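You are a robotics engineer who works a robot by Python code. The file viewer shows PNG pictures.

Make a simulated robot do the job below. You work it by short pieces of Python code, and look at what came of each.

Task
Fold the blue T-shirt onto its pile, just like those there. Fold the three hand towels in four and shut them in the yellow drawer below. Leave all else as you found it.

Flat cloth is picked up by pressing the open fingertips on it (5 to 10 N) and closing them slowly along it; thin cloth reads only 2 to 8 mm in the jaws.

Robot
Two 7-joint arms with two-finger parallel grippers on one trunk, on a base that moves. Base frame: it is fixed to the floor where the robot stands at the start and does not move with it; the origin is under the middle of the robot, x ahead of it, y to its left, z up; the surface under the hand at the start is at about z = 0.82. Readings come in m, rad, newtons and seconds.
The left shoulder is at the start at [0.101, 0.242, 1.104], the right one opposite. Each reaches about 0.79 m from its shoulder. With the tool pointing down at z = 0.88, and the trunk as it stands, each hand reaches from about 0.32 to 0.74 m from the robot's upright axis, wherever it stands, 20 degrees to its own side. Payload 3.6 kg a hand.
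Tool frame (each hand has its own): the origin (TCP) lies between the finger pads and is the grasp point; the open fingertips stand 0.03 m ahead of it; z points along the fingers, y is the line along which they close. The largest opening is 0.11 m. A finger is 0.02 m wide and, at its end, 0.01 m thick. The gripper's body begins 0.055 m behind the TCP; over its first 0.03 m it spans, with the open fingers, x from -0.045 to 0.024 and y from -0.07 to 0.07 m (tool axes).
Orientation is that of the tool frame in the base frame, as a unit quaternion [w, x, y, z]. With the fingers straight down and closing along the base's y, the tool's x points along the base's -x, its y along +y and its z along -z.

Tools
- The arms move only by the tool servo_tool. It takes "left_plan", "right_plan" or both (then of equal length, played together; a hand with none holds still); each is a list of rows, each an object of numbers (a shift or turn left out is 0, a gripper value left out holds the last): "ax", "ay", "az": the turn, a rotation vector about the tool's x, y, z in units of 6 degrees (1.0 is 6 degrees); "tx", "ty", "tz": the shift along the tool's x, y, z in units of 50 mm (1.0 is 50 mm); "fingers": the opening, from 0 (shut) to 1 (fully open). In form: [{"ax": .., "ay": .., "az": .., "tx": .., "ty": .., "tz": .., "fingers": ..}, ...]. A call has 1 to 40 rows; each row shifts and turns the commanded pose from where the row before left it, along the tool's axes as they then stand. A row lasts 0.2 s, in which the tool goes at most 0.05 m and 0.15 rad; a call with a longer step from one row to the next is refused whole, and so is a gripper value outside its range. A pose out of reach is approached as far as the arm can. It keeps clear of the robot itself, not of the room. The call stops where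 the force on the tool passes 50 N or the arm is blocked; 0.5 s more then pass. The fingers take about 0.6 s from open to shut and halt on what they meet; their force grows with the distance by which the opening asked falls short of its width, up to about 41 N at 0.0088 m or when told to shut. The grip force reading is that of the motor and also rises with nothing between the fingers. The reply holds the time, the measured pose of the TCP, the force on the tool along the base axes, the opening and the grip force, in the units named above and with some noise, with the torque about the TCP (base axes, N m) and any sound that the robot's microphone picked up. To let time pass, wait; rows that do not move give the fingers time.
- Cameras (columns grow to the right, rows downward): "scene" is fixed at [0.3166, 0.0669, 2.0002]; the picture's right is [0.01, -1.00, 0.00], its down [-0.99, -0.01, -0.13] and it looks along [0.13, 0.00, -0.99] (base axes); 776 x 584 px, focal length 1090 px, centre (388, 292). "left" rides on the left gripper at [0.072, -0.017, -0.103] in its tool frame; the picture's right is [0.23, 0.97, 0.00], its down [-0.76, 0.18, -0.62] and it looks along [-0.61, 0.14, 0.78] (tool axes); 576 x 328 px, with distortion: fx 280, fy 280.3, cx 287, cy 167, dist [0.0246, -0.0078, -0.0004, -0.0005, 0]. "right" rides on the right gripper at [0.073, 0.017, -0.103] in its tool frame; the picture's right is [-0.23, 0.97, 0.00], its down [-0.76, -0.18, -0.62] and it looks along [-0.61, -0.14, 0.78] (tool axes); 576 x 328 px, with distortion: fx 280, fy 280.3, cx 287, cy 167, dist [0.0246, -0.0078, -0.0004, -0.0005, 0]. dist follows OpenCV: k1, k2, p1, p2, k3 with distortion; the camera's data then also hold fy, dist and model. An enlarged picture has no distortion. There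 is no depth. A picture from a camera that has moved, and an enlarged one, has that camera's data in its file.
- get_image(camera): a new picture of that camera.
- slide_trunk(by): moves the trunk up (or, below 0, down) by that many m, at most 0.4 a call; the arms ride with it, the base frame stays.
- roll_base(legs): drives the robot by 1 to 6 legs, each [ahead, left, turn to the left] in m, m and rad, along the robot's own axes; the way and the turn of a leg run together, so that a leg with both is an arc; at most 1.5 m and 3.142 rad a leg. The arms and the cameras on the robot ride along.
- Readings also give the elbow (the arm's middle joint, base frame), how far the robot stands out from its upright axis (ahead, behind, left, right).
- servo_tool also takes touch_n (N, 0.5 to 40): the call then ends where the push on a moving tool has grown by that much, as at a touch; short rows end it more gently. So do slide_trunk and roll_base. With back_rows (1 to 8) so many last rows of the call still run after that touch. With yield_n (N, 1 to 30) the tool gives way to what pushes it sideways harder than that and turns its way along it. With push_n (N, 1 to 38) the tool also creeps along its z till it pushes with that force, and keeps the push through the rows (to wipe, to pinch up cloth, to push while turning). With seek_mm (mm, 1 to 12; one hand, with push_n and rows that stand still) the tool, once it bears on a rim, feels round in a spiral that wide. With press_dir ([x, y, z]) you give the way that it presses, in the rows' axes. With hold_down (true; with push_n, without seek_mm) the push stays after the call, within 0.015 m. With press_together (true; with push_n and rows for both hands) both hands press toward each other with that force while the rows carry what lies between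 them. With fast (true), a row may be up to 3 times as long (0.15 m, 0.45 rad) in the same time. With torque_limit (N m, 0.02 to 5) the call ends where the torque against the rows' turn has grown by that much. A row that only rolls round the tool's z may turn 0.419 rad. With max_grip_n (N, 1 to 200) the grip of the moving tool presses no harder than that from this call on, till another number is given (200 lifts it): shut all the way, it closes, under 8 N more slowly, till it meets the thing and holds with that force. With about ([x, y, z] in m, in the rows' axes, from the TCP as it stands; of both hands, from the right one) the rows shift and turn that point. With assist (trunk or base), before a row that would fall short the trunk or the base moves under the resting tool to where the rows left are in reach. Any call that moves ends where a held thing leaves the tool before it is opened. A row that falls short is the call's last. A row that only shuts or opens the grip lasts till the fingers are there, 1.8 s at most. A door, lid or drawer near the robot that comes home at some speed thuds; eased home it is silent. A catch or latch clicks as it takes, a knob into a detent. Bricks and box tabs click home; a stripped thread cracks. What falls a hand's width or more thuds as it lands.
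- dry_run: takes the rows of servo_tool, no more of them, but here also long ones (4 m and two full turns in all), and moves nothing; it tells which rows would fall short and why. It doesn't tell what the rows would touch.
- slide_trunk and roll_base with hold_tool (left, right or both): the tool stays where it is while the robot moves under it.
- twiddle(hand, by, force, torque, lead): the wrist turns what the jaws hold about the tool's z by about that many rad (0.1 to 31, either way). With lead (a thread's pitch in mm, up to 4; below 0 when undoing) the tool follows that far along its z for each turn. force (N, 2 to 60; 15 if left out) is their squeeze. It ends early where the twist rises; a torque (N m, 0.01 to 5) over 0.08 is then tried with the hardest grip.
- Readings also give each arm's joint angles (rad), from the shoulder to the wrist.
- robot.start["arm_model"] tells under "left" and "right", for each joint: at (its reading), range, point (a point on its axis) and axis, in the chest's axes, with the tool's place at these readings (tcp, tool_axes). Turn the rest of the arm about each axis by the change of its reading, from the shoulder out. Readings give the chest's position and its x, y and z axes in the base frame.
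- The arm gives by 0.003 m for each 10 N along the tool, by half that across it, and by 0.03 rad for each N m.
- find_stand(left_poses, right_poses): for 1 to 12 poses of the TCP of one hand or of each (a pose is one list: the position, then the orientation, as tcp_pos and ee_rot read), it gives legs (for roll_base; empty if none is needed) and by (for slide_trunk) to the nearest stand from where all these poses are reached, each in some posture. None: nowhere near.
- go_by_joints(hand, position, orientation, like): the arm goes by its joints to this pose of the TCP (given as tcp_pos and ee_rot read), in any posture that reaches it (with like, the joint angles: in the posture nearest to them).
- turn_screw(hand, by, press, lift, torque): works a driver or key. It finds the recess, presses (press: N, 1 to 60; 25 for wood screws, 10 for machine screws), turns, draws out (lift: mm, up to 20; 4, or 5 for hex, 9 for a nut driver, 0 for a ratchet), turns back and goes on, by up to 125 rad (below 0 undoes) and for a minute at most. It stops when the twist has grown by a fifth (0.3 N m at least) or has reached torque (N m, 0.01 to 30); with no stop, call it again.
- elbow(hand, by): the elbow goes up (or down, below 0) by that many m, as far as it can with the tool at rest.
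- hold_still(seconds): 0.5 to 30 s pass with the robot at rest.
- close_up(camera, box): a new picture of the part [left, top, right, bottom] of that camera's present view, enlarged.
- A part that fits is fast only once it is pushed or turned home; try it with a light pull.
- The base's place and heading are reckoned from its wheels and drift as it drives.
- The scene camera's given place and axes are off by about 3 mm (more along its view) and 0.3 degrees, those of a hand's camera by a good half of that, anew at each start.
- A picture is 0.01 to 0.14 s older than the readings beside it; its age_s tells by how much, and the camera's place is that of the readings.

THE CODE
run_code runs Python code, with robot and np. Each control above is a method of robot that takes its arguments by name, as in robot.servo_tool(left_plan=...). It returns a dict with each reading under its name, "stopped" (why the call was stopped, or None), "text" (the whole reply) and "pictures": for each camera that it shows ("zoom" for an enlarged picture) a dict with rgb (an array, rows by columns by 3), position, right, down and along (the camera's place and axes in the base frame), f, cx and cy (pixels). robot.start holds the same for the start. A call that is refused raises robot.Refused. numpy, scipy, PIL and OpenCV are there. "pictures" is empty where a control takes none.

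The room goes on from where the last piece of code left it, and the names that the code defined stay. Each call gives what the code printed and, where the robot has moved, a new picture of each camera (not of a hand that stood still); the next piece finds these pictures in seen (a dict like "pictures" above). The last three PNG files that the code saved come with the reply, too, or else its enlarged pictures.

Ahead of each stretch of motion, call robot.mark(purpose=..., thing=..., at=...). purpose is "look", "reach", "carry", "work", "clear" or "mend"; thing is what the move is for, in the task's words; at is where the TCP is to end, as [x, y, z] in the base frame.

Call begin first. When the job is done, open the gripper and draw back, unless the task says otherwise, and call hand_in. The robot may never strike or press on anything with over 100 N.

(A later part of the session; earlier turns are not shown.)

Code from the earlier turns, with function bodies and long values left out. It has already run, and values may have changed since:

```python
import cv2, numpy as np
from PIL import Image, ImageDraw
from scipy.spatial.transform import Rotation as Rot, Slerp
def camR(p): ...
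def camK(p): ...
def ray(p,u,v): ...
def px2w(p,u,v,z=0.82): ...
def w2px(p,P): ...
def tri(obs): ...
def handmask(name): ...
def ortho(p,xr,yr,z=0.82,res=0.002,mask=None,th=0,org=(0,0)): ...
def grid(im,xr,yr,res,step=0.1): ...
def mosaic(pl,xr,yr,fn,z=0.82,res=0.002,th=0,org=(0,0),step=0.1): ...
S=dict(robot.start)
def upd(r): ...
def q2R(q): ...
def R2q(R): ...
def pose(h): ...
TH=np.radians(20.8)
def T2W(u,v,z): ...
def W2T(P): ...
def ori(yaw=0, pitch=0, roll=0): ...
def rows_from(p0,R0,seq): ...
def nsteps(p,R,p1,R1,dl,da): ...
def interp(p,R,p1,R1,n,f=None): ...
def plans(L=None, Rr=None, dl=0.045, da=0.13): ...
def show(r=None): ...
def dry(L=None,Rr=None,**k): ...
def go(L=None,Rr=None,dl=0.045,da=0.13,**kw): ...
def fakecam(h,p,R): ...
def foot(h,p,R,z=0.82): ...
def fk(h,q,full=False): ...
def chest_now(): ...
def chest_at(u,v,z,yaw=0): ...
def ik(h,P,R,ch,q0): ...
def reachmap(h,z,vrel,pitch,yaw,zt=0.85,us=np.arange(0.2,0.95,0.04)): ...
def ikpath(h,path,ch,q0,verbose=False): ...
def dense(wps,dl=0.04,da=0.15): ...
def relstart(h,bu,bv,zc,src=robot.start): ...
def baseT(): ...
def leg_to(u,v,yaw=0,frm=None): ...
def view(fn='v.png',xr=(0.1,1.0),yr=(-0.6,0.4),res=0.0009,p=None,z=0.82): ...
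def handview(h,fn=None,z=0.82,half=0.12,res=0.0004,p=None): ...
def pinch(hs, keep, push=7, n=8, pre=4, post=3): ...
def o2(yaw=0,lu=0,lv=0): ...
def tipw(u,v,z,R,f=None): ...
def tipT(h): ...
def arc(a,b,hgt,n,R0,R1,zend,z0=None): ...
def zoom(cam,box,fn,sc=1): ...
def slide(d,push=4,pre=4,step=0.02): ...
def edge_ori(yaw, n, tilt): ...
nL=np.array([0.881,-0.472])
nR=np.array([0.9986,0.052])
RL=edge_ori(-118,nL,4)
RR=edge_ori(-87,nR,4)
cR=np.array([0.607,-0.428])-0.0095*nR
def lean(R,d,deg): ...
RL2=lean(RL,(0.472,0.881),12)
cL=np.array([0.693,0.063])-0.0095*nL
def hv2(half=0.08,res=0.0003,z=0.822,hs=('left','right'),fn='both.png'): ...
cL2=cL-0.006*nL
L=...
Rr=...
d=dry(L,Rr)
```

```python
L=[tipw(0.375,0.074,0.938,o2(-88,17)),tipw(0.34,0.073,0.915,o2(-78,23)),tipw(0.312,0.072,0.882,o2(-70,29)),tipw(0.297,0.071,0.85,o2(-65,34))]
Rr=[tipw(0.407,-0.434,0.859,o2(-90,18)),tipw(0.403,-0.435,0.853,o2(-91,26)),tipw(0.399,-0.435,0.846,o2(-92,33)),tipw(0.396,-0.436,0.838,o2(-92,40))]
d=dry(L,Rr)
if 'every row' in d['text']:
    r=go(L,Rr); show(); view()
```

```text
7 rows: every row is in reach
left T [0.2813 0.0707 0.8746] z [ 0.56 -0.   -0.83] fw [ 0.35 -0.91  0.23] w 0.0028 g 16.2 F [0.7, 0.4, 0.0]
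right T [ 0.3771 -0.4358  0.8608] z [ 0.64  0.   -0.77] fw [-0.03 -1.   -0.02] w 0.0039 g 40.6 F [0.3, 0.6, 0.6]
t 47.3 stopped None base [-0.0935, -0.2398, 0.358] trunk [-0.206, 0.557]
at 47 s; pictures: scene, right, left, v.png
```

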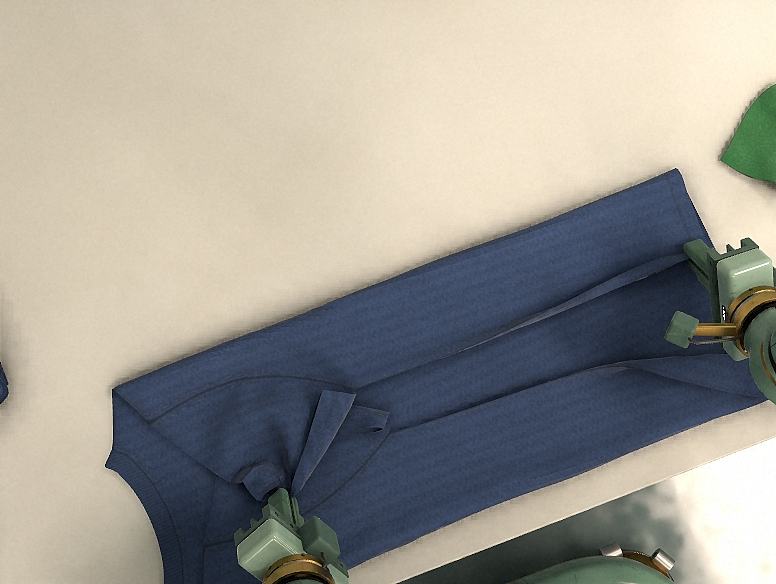

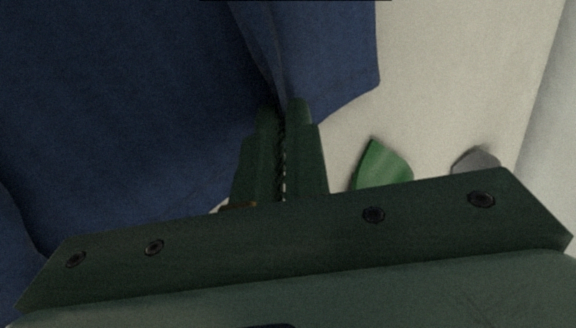

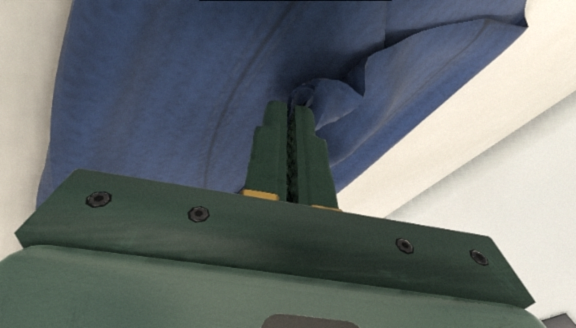

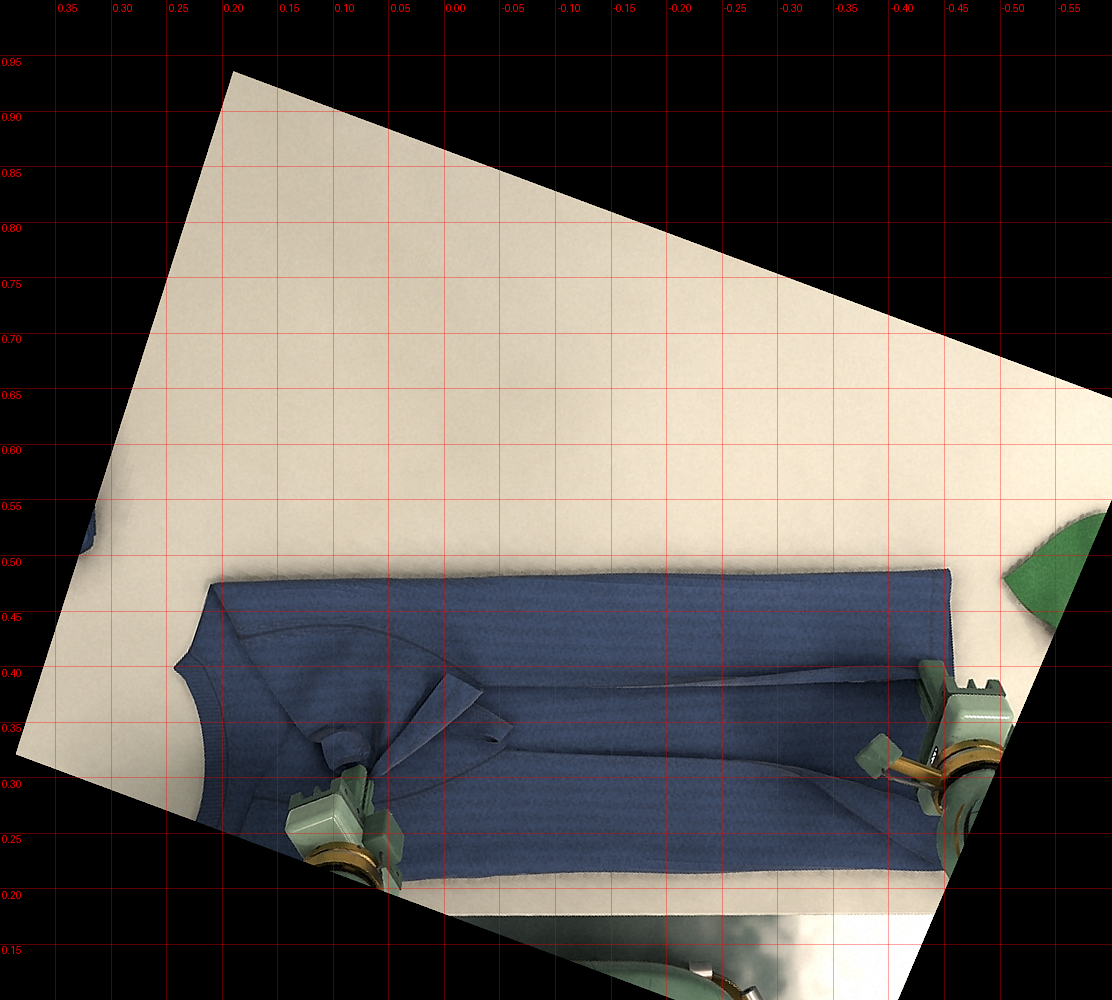

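```python
def release_wps(h,w=0.025,back=0.04,up=0.01,keep_lower=True):
    P,R=pose(h); y=R.apply([0,1,0]); y=y if y[2]>0 else -y
    dw=max(0,(w-S[h+'_width'])/2)*(1 if keep_lower else 0); f=w/0.11; z=R.apply([0,0,1])
    return [(P+y*dw*0.4,R,f),(P+y*dw,R,f),(P+y*dw-z*0.004,R,f),(P+y*dw-z*back/2+[0,0,up/2],R,f),(P+y*dw-z*back+[0,0,up],R,f)]
robot.mark(purpose='clear',thing='blue T-shirt',at=list(T2W(0.25,0.12,0.95)))
L=release_wps('left')+[(T2W(0.25,0.16,0.97),o2(-55,15),0.4)]; Rr=release_wps('right')+[(T2W(0.36,-0.40,0.99),o2(-70,15),0.4)]
d=dry(L,Rr)
if 'every row' in d['text']:
    r=go(L,Rr); show(); view()
```

```text
10 rows: left hand would fall short: row 4, 5 (row 4: joint 4 at its end (1 is at the shoulder); short by 0.008 m and 0.0 rad; another posture of the arm reaches the last pose; with assist the robot looks for a place from which the rows are in reach)
at 47 s; pictures: scene
```

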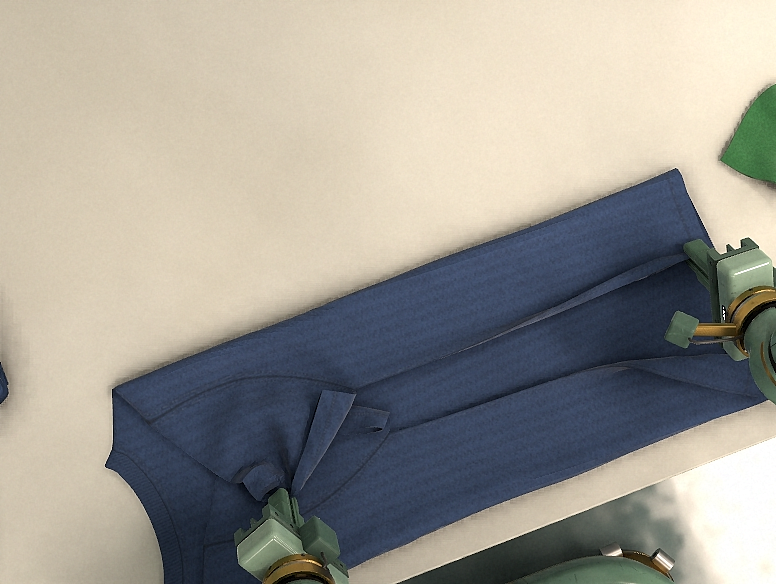

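```python
b=baseT()
L=release_wps('left')[:3]+[tipw(0.293,0.072,0.875,o2(-62,27)),tipw(0.275,0.07,0.905,o2(-58,15)),(T2W(0.22,0.0,0.98),o2(-30,0),0.42),(T2W(b[0]+0.35,b[1]+0.0,0.97),o2(0,0),0.42)]
Rr=release_wps('right')+[(T2W(0.37,-0.37,0.98),o2(-50,12),0.42),(T2W(b[0]+0.575,b[1]-0.0,0.97),o2(0,0),0.42)]
d=dry(L,Rr)
```

```text
21 rows: every row is in reach
at 47 s; pictures: scene
```

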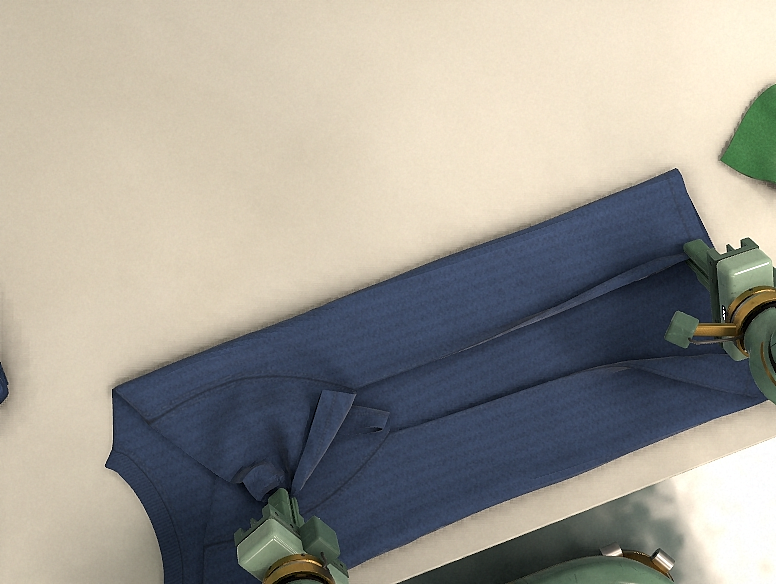

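```python
def rel(u,v,z,R,f=None):
    b=baseT(); return tipw(b[0]+u,b[1]+v,z,R,f)
L2=[rel(0.345,0,0.825,o2(15,0,-5)),rel(0.345,-0.06,0.9,o2(0,0,10)),rel(0.345,-0.09,0.845,o2(-10,0,35))]
R2=[rel(0.575,0,0.825,o2(-15,0,-5)),rel(0.575,-0.06,0.9,o2(0,0,10)),rel(0.575,-0.09,0.845,o2(0,0,35))]
d=dry(L+L2,Rr+R2)
r=go(L,Rr); show(); view(); print(S['left_joint angles'],S['right_joint angles'])
```

```text
31 rows: left hand would fall short: row 31 (row 31: joint 2 at its end (1 is at the shoulder); short by 0.015 m and 0.105 rad; no clear posture reaches the last pose from here; it does with the base -0.071 m ahead and -0.071 to the left; it does with the tool turned by [-0.262, -0.052, 0.017] rad about the base axes; with assist the robot looks for a place from which the rows are in reach)
left T [ 0.1774 -0.1911  0.9693] z [ 0.01 -0.   -1.  ] fw [1.   0.01 0.01] w 0.0467 g 0.1 F [0.2, 0.2, 0.0]
right T [ 0.402  -0.1908  0.9704] z [-0. -0. -1.] fw [ 1. -0. -0.] w 0.0458 g 0.0 F [0.1, -0.1, 0.4]
t 52.1 stopped None base [-0.0935, -0.2398, 0.358] trunk [-0.206, 0.557]
[2.18, 0.225, -1.63, 2.112, 2.395, -1.691, 2.374] [2.112, 0.08, -1.801, 1.194, -1.789, 1.81, -2.644]
at 52 s; pictures: scene, right, left, v.png
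```

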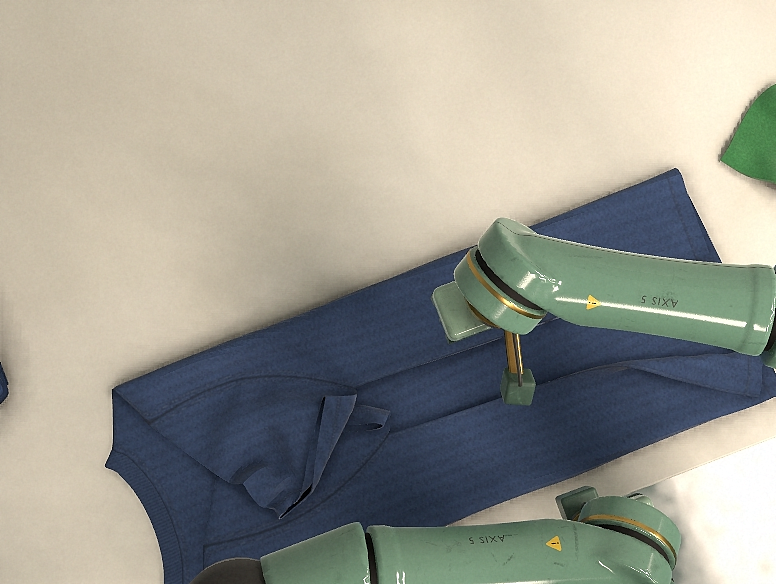

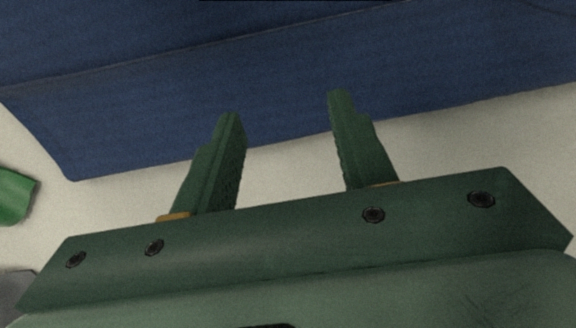

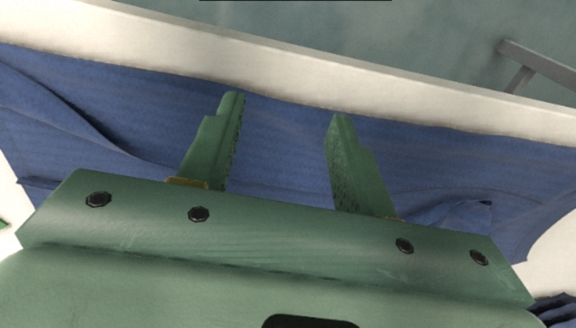

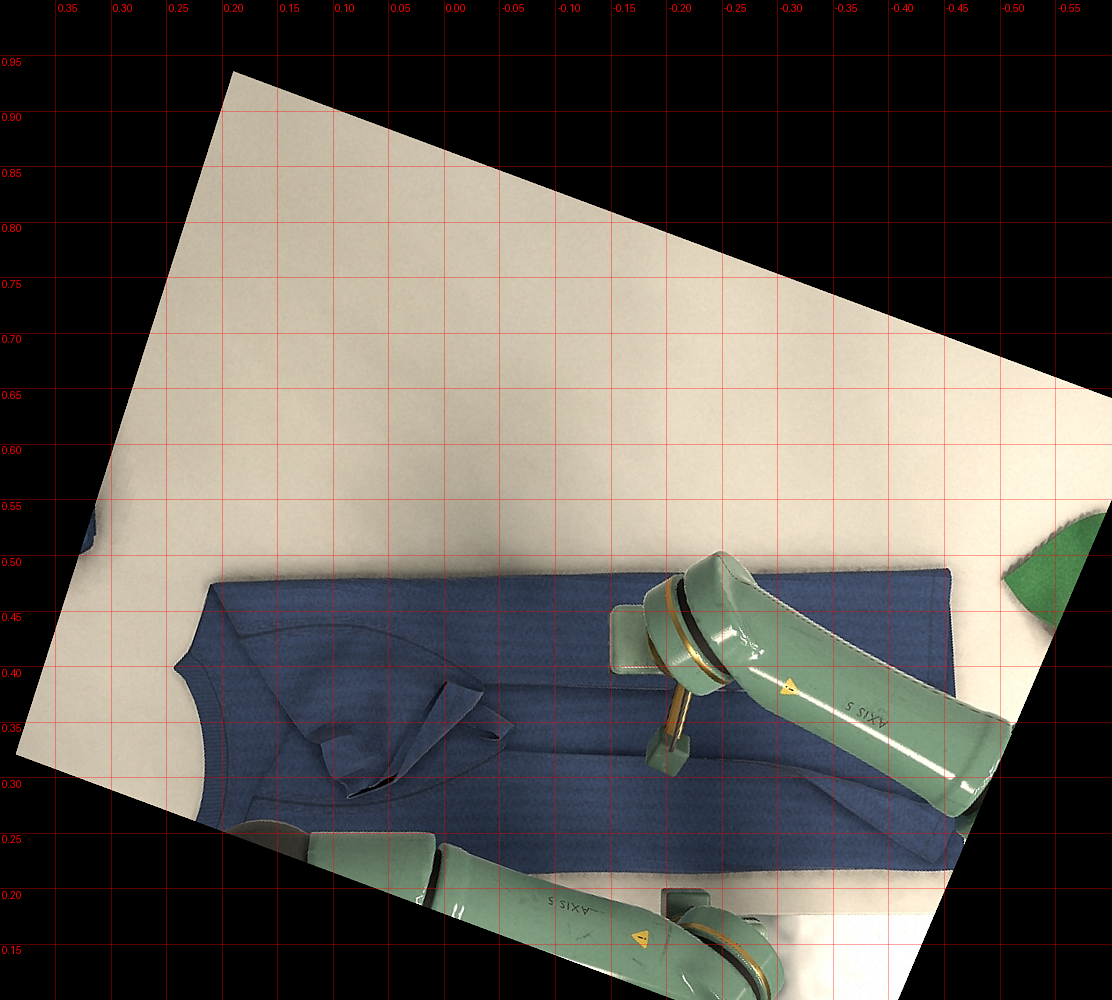

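```python
pl=seen['left']; print(W2T(pl['position']))
for z in(0.0,0.03,0.1,0.3,0.5):
    print(z,[W2T(px2w(pl,*uv,z))[:2].round(2) for uv in[(500,42),(575,76),(527,68),(513,90)]])
zoom('left',[416,0,576,130],'z1.png',1.6)
mosaic([('left',pl)],(0.1,0.5),(-0.6,0.4),'m.png',res=0.0008,th=TH,step=0.05)
```

```text
[ 0.1042 -0.2078  1.0719]
0.0 [array([0.21, 0.59]), array([0.25, 0.96]), array([0.26, 0.76]), array([0.35, 0.77])]
0.03 [array([0.21, 0.57]), array([0.25, 0.92]), array([0.26, 0.73]), array([0.34, 0.74])]
0.1 [array([0.2 , 0.52]), array([0.24, 0.85]), array([0.25, 0.67]), array([0.33, 0.68])]
0.3 [array([0.18, 0.37]), array([0.21, 0.63]), array([0.22, 0.49]), array([0.28, 0.5 ])]
0.5 [array([0.16, 0.22]), array([0.18, 0.41]), array([0.19, 0.31]), array([0.24, 0.31])]
at 52 s; pictures: z1.png, m.png
```

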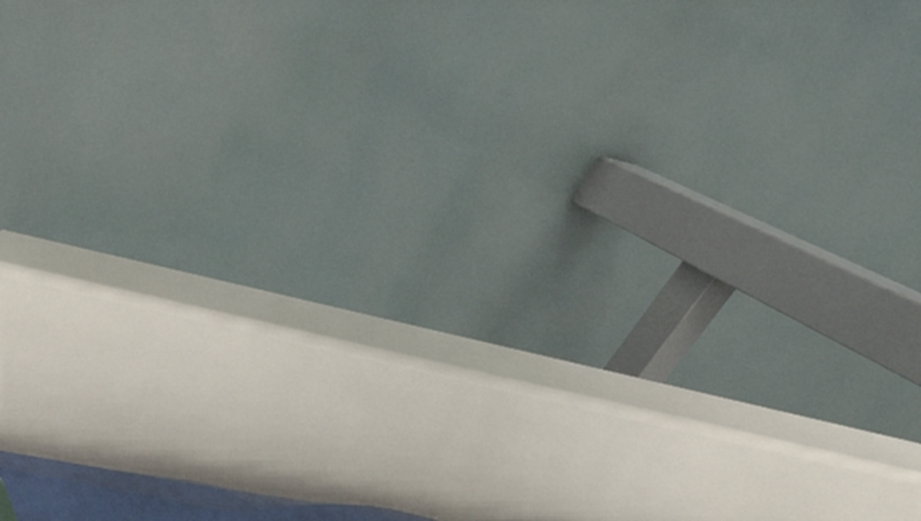

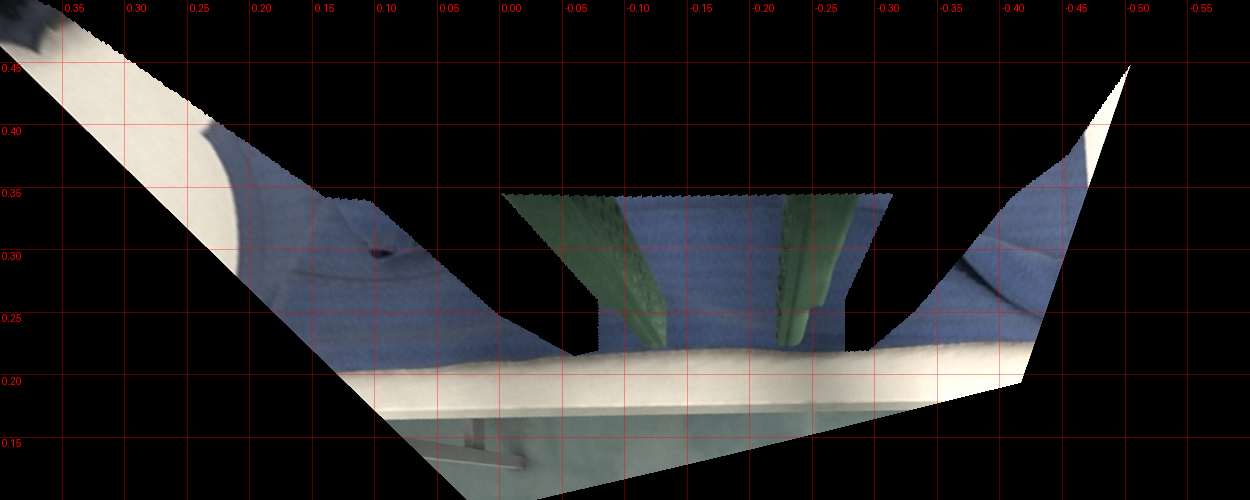

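```python
robot.mark(purpose='reach',thing='blue T-shirt, shoulder corners',at=list(T2W(0.225,0.19,0.87)))
r=upd(robot.roll_base(legs=[leg_to(-0.125,0.17)])); show(); print(baseT())
hv2(half=0.12,res=0.0004); view()
```

```text
left T [0.2221 0.1769 0.9696] z [ 0. -0. -1.] fw [1.   0.02 0.  ] w 0.0467 g 0.1 F [0.3, -0.1, -0.2]
right T [0.4468 0.1793 0.9703] z [-0. -0. -1.] fw [ 1.    0.01 -0.  ] w 0.0458 g 0.0 F [0.5, -0.1, 0.5]
t 54.5 stopped None base [-0.1774, 0.1165, 0.375] trunk [-0.206, 0.557]
[-0.1245  0.1719  0.6859]
at 55 s; pictures: scene, right, left, both.png, v.png
```

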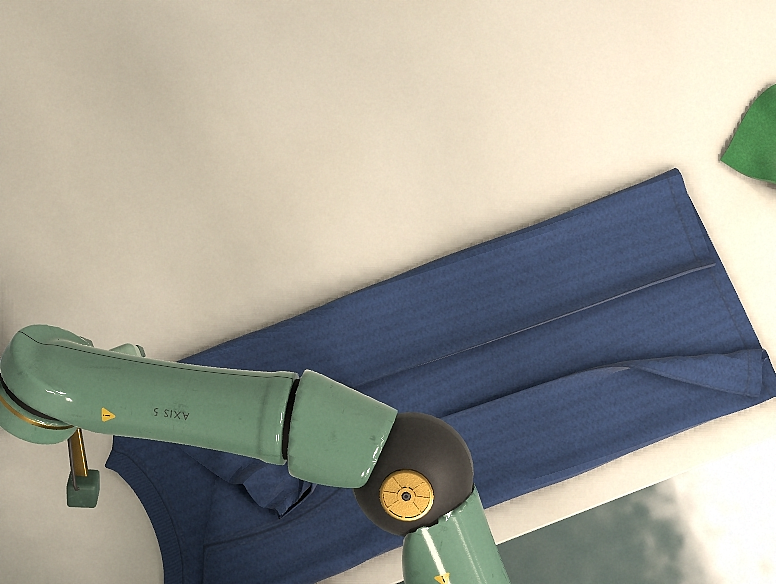

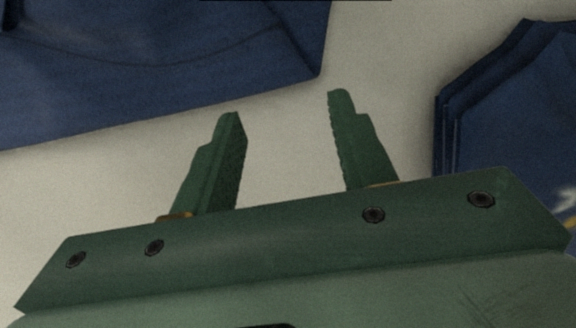

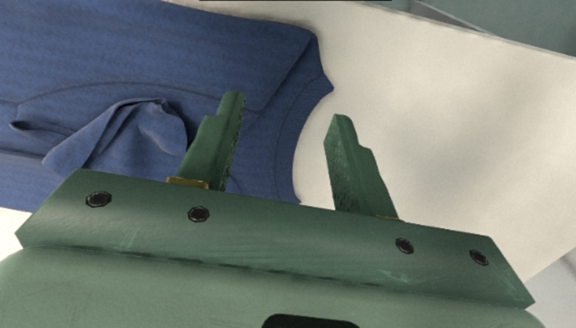

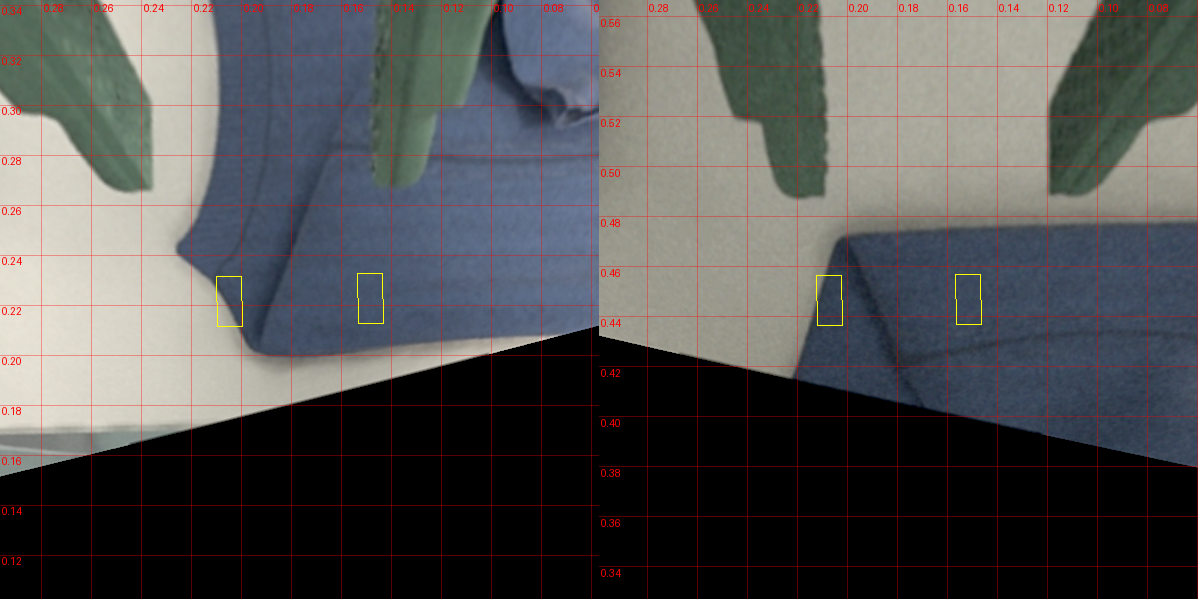

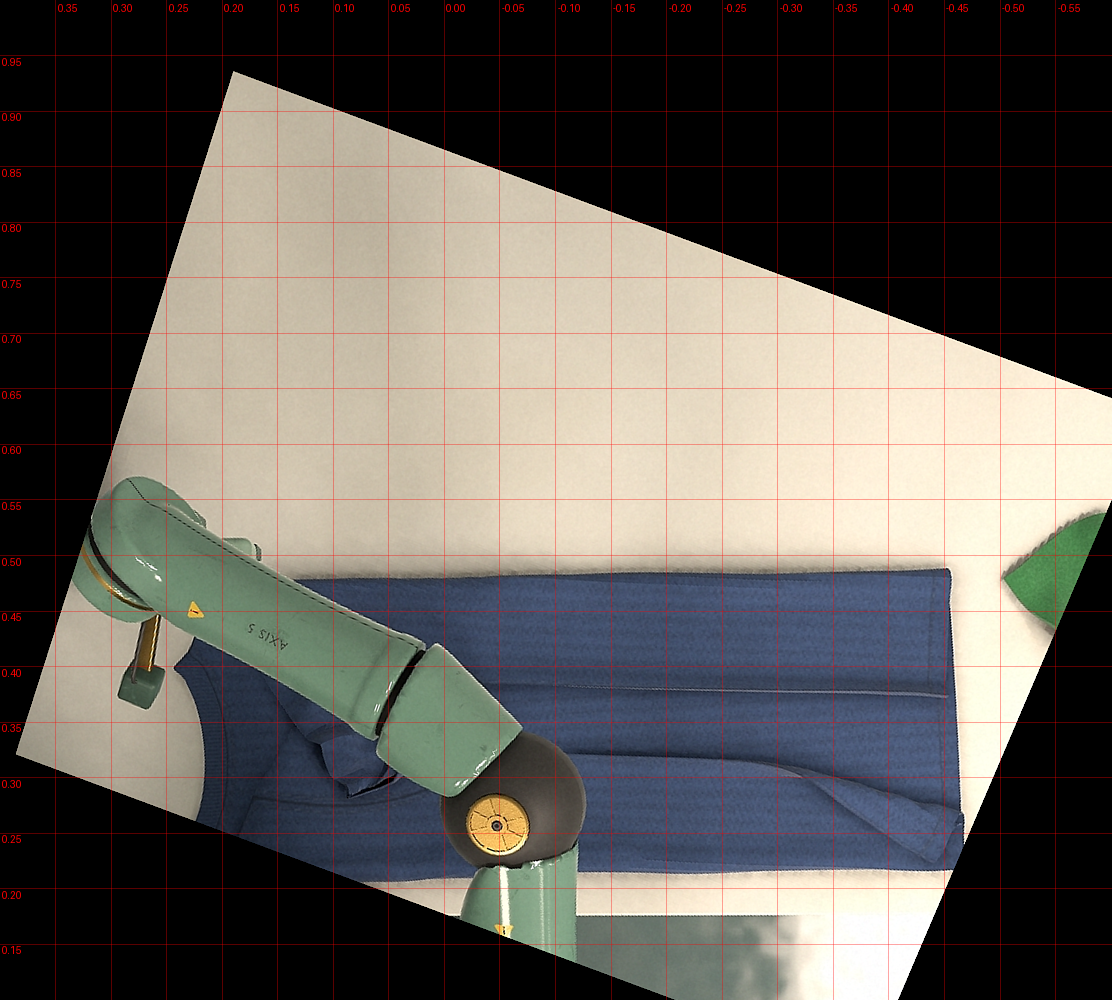

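```python
RL=o2(0,0,-6); RR=o2(0,0,-6)
L=[tipw(0.215,0.192,0.87,RL),tipw(0.215,0.192,0.833,RL)]; Rr=[tipw(0.456,0.195,0.87,RR),tipw(0.456,0.195,0.833,RR)]
d=dry(L,Rr)
if 'every row' in d['text']:
    r=go(L,Rr); show(); hv2()
```

```text
3 rows: every row is in reach
left T [0.2162 0.1954 0.8627] z [ 0.   -0.1  -0.99] fw [ 1. -0.  0.] w 0.0467 g 0.0 F [0.0, 0.1, 0.0]
right T [0.4568 0.1985 0.8625] z [ 0.   -0.11 -0.99] fw [1. 0. 0.] w 0.0458 g 0.0 F [0.2, 0.3, 0.8]
t 56.2 stopped None base [-0.1773, 0.1161, 0.375] trunk [-0.206, 0.557]
at 56 s; pictures: scene, right, left, both.png
```

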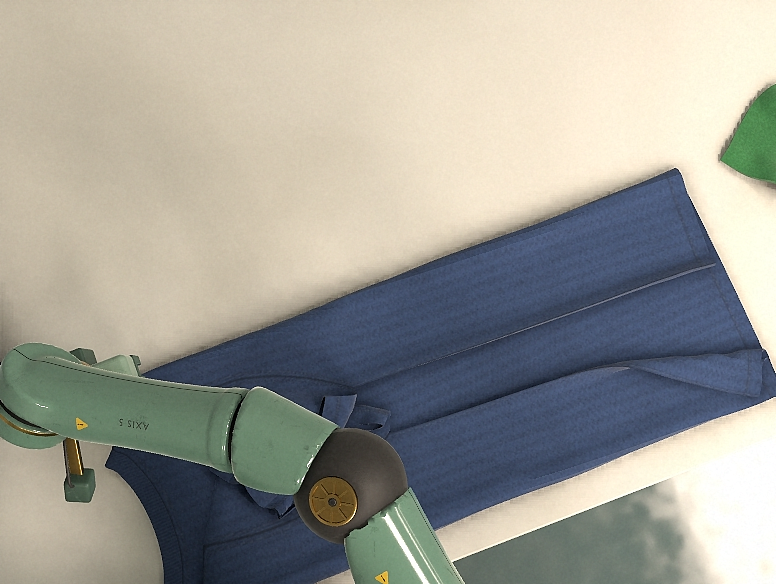

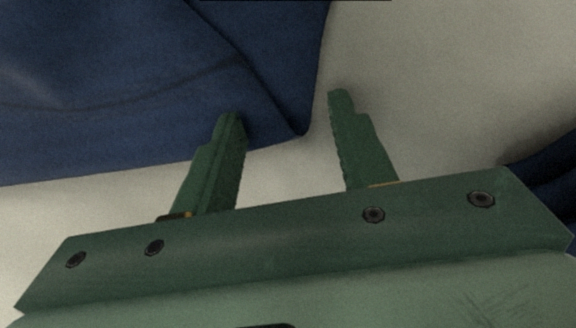

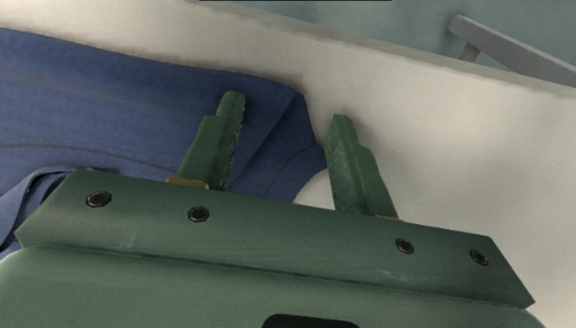

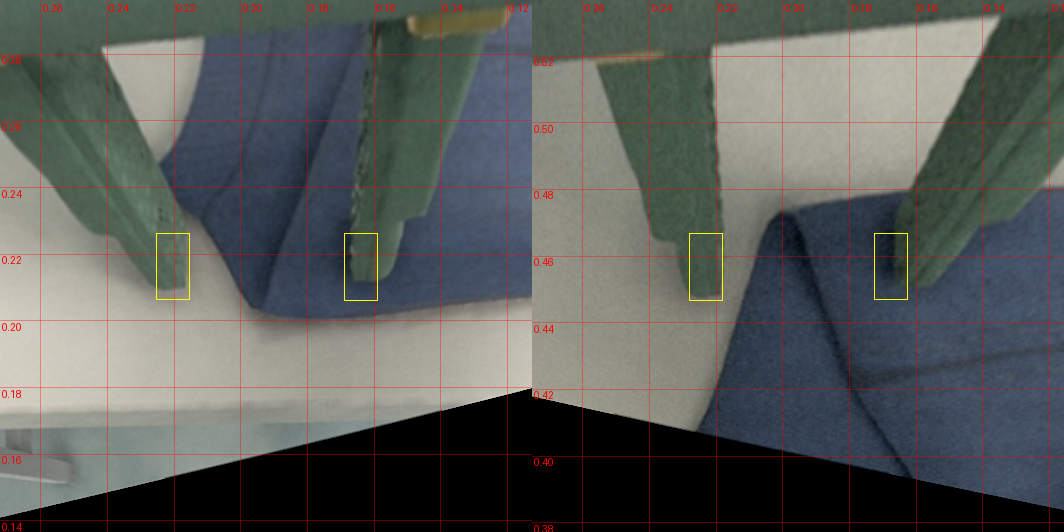

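```python
r=pinch(['left','right'],{'left':(0,-1),'right':(0,-1)},pre=4,n=8,post=5); show(); print(tipT('left'),tipT('right'))
zoom('left',[200,20,400,180],'z1.png',1.3); zoom('right',[190,20,390,180],'z2.png',1.3)
```

```text
left T [0.2151 0.1728 0.8551] z [ 0.   -0.11 -0.99] fw [ 1. -0.  0.] w 0.0074 g 5.9 F [0.2, 1.2, 7.0]
right T [0.4563 0.1772 0.8561] z [ 0.01 -0.1  -0.99] fw [ 1.   -0.    0.01] w 0.003 g 36.1 F [-1.1, 1.3, 6.3]
t 59.8 stopped None base [-0.1773, 0.1161, 0.375] trunk [-0.206, 0.557]
[0.2152 0.1696 0.8253] [0.4564 0.1741 0.8263]
at 60 s; pictures: scene, right, left, z1.png, z2.png
```

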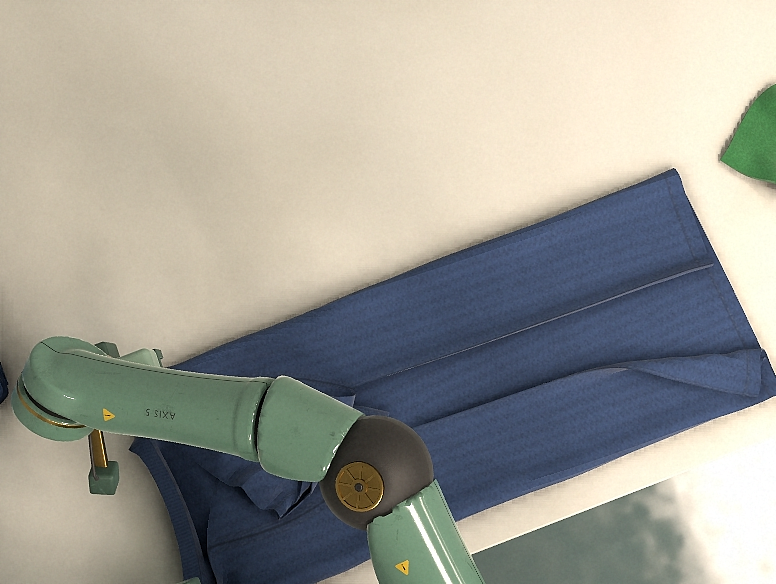

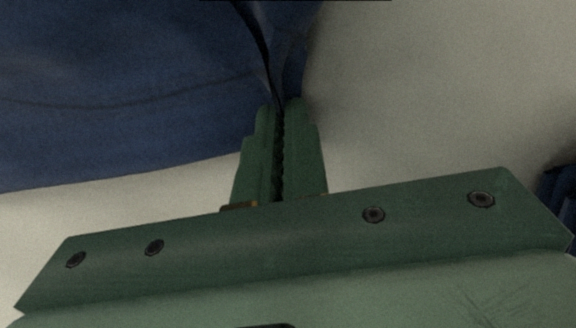

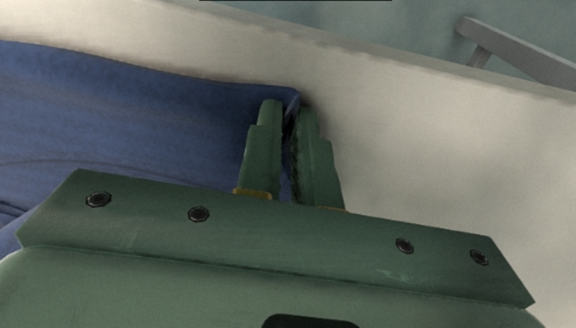

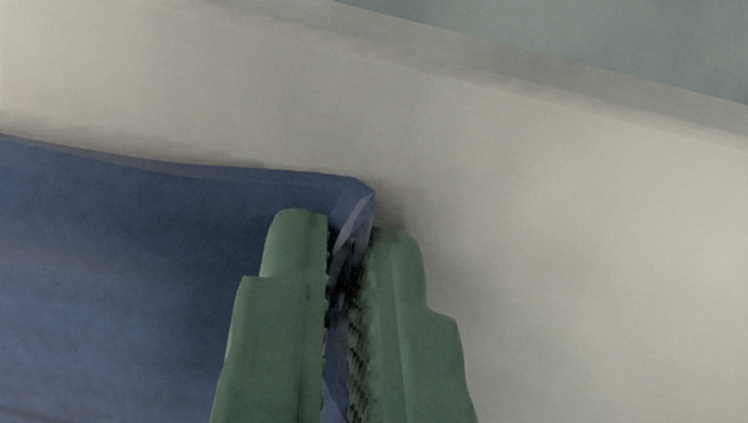

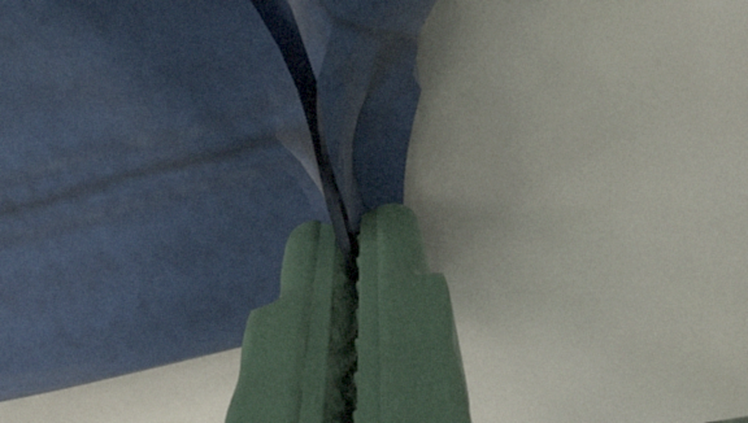

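```python
robot.mark(purpose='work',thing='blue T-shirt, fold it in half',at=list(T2W(0.231,-0.465,0.87)))
r=upd(robot.servo_tool(left_plan=[dict(fingers=0.0)],right_plan=[dict(fingers=0.0)])); show()
L=[tipw(0.215,0.168,0.845,o2(0,0,-3),0),tipw(0.215,0.160,0.875,o2(0,0,3),0),tipw(0.215,0.147,0.90,o2(0,0,10),0)]
Rr=[tipw(0.456,0.172,0.845,o2(0,0,-3),0),tipw(0.456,0.165,0.875,o2(0,0,3),0),tipw(0.456,0.155,0.90,o2(0,0,10),0)]
if S['left_grasp_force']>12:
    r=go(L,Rr); show()
```

```text
left T [0.2151 0.1728 0.8551] z [ 0.   -0.11 -0.99] fw [ 1. -0.  0.] w 0.0074 g 5.9 F [0.0, 1.2, 6.6]
right T [0.4562 0.1771 0.8561] z [ 0.01 -0.1  -0.99] fw [ 1.   -0.    0.01] w 0.003 g 36.3 F [-1.0, 1.6, 6.5]
t 60.1 stopped None base [-0.1773, 0.1161, 0.375] trunk [-0.206, 0.557]
at 60 s; pictures: scene
```

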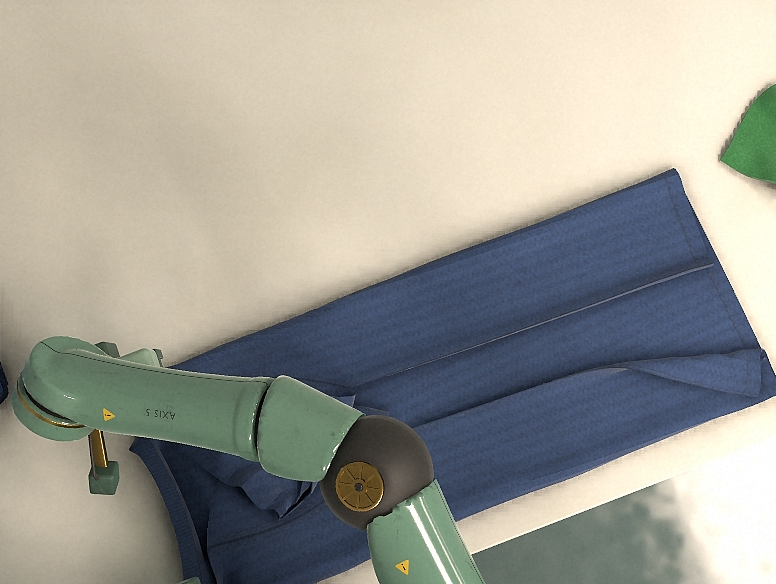

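```python
L0=[tipw(0.215,0.1696,0.829,o2(0,0,-6),0),tipw(0.215,0.1696,0.832,o2(0,0,-6),0)]
R0=[tipw(0.456,0.174,0.830,o2(0,0,-6),0),tipw(0.456,0.174,0.833,o2(0,0,-6),0)]
r=go(L0,R0); show()
if S['left_grasp_force']>12 and S['left_width']>0.0015:
    r=go(L,Rr); show()
zoom('left',[200,20,400,180],'z1.png',1.3)
```

```text
left T [0.2156 0.1729 0.8596] z [-0.   -0.11 -0.99] fw [ 1.    0.01 -0.  ] w 0.0035 g 40.9 F [0.5, 0.0, 1.0]
right T [0.4565 0.1766 0.8603] z [-0.01 -0.11 -0.99] fw [ 1.    0.01 -0.01] w 0.003 g 35.8 F [0.3, -0.2, 0.7]
t 61.5 stopped None base [-0.1773, 0.1161, 0.375] trunk [-0.206, 0.557]
left T [0.2145 0.1401 0.9291] z [ 0.    0.17 -0.98] fw [1. 0. 0.] w 0.0032 g 40.8 F [0.5, 0.4, -0.2]
right T [0.4554 0.1494 0.9293] z [ 0.01  0.17 -0.98] fw [ 1.   -0.    0.01] w 0.003 g 35.1 F [-0.4, 0.2, 0.1]
t 63.3 stopped None base [-0.1773, 0.1161, 0.375] trunk [-0.206, 0.557]
at 63 s; pictures: scene, right, left, z1.png
```

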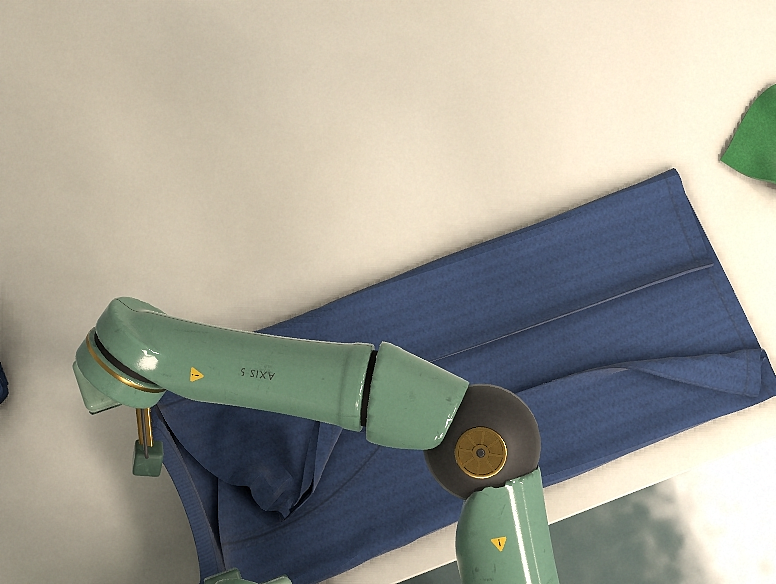

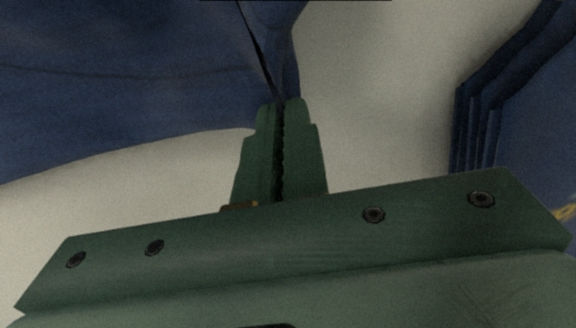

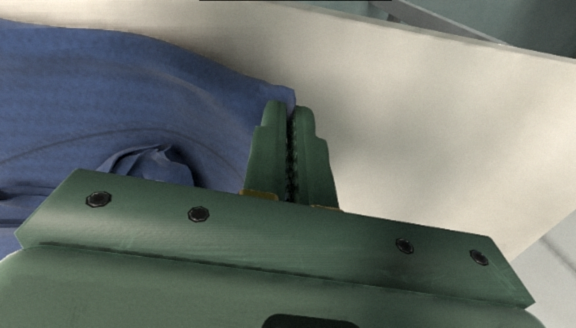

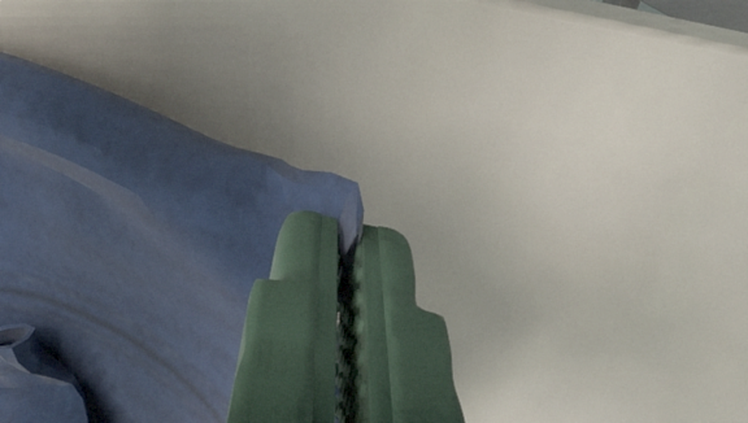

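```python
b=baseT()
r=upd(robot.roll_base(legs=[leg_to(b[0]+0.008,b[1]-0.30,0.3)])); show(); print(baseT()); view()
```

```text
left T [ 0.2238 -0.1662  0.9289] z [ 0.    0.17 -0.98] fw [ 1. -0.  0.] w 0.0032 g 40.3 F [0.4, 0.4, -0.1]
right T [ 0.4648 -0.1579  0.9293] z [ 0.01  0.17 -0.98] fw [ 1.   -0.01  0.01] w 0.003 g 35.4 F [-0.3, 0.5, 0.2]
t 65.9 stopped None base [-0.061, -0.1644, 0.368] trunk [-0.206, 0.557]
[-0.1154 -0.132   0.2848]
at 66 s; pictures: scene, right, left, v.png
```

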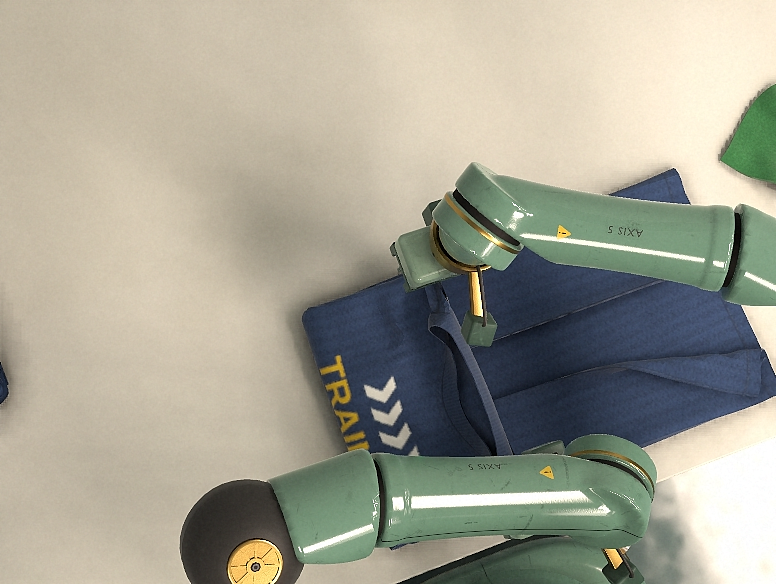

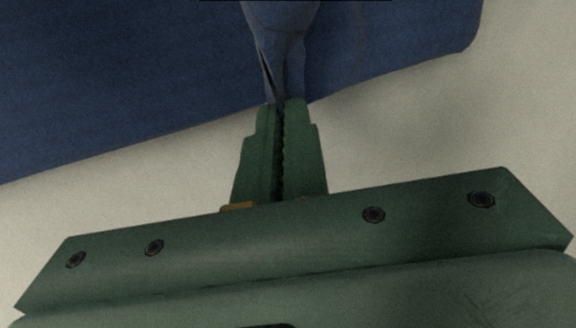

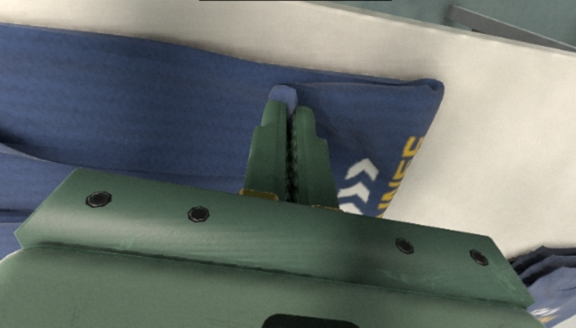

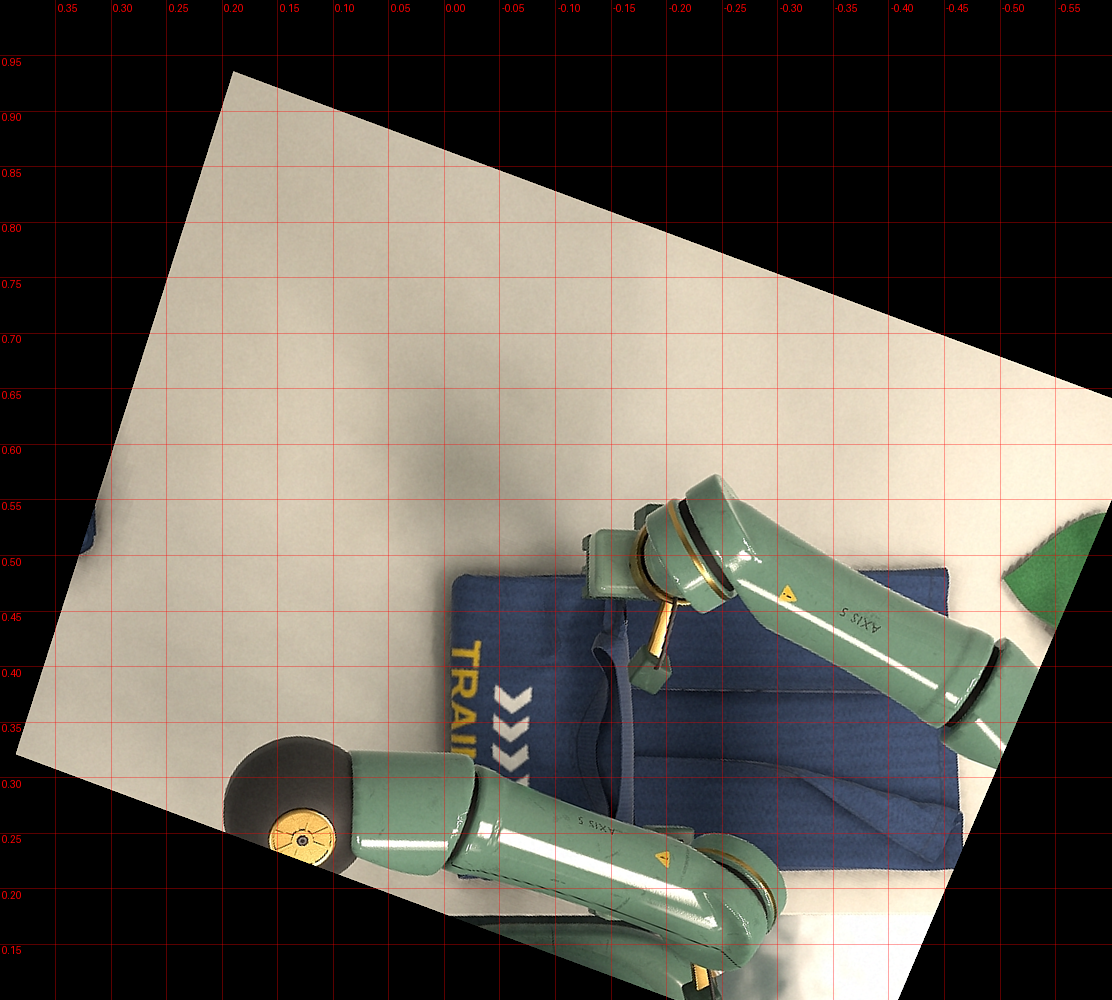

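```python
b=baseT()
r=upd(robot.roll_base(legs=[leg_to(b[0]+0.005,b[1]-0.255,0.0)])); show(); print(baseT(),tipT('left'),tipT('right')); view(); hv2(half=0.1,res=0.0004,z=0.824)
```

```text
left T [ 0.2299 -0.4275  0.9289] z [ 0.    0.17 -0.98] fw [ 1.   -0.01  0.  ] w 0.0032 g 41.1 F [0.5, 0.4, 0.0]
right T [ 0.4709 -0.4204  0.9292] z [ 0.01  0.17 -0.98] fw [ 1.   -0.01  0.01] w 0.003 g 36.0 F [-0.7, -0.1, 0.0]
t 68.5 stopped None base [0.0379, -0.4046, 0.371] trunk [-0.206, 0.557]
[-0.1082 -0.3917  0.4567] [ 0.2299 -0.4223  0.8994] [ 0.4711 -0.4152  0.8997]
at 68 s; pictures: scene, right, left, v.png, both.png
```

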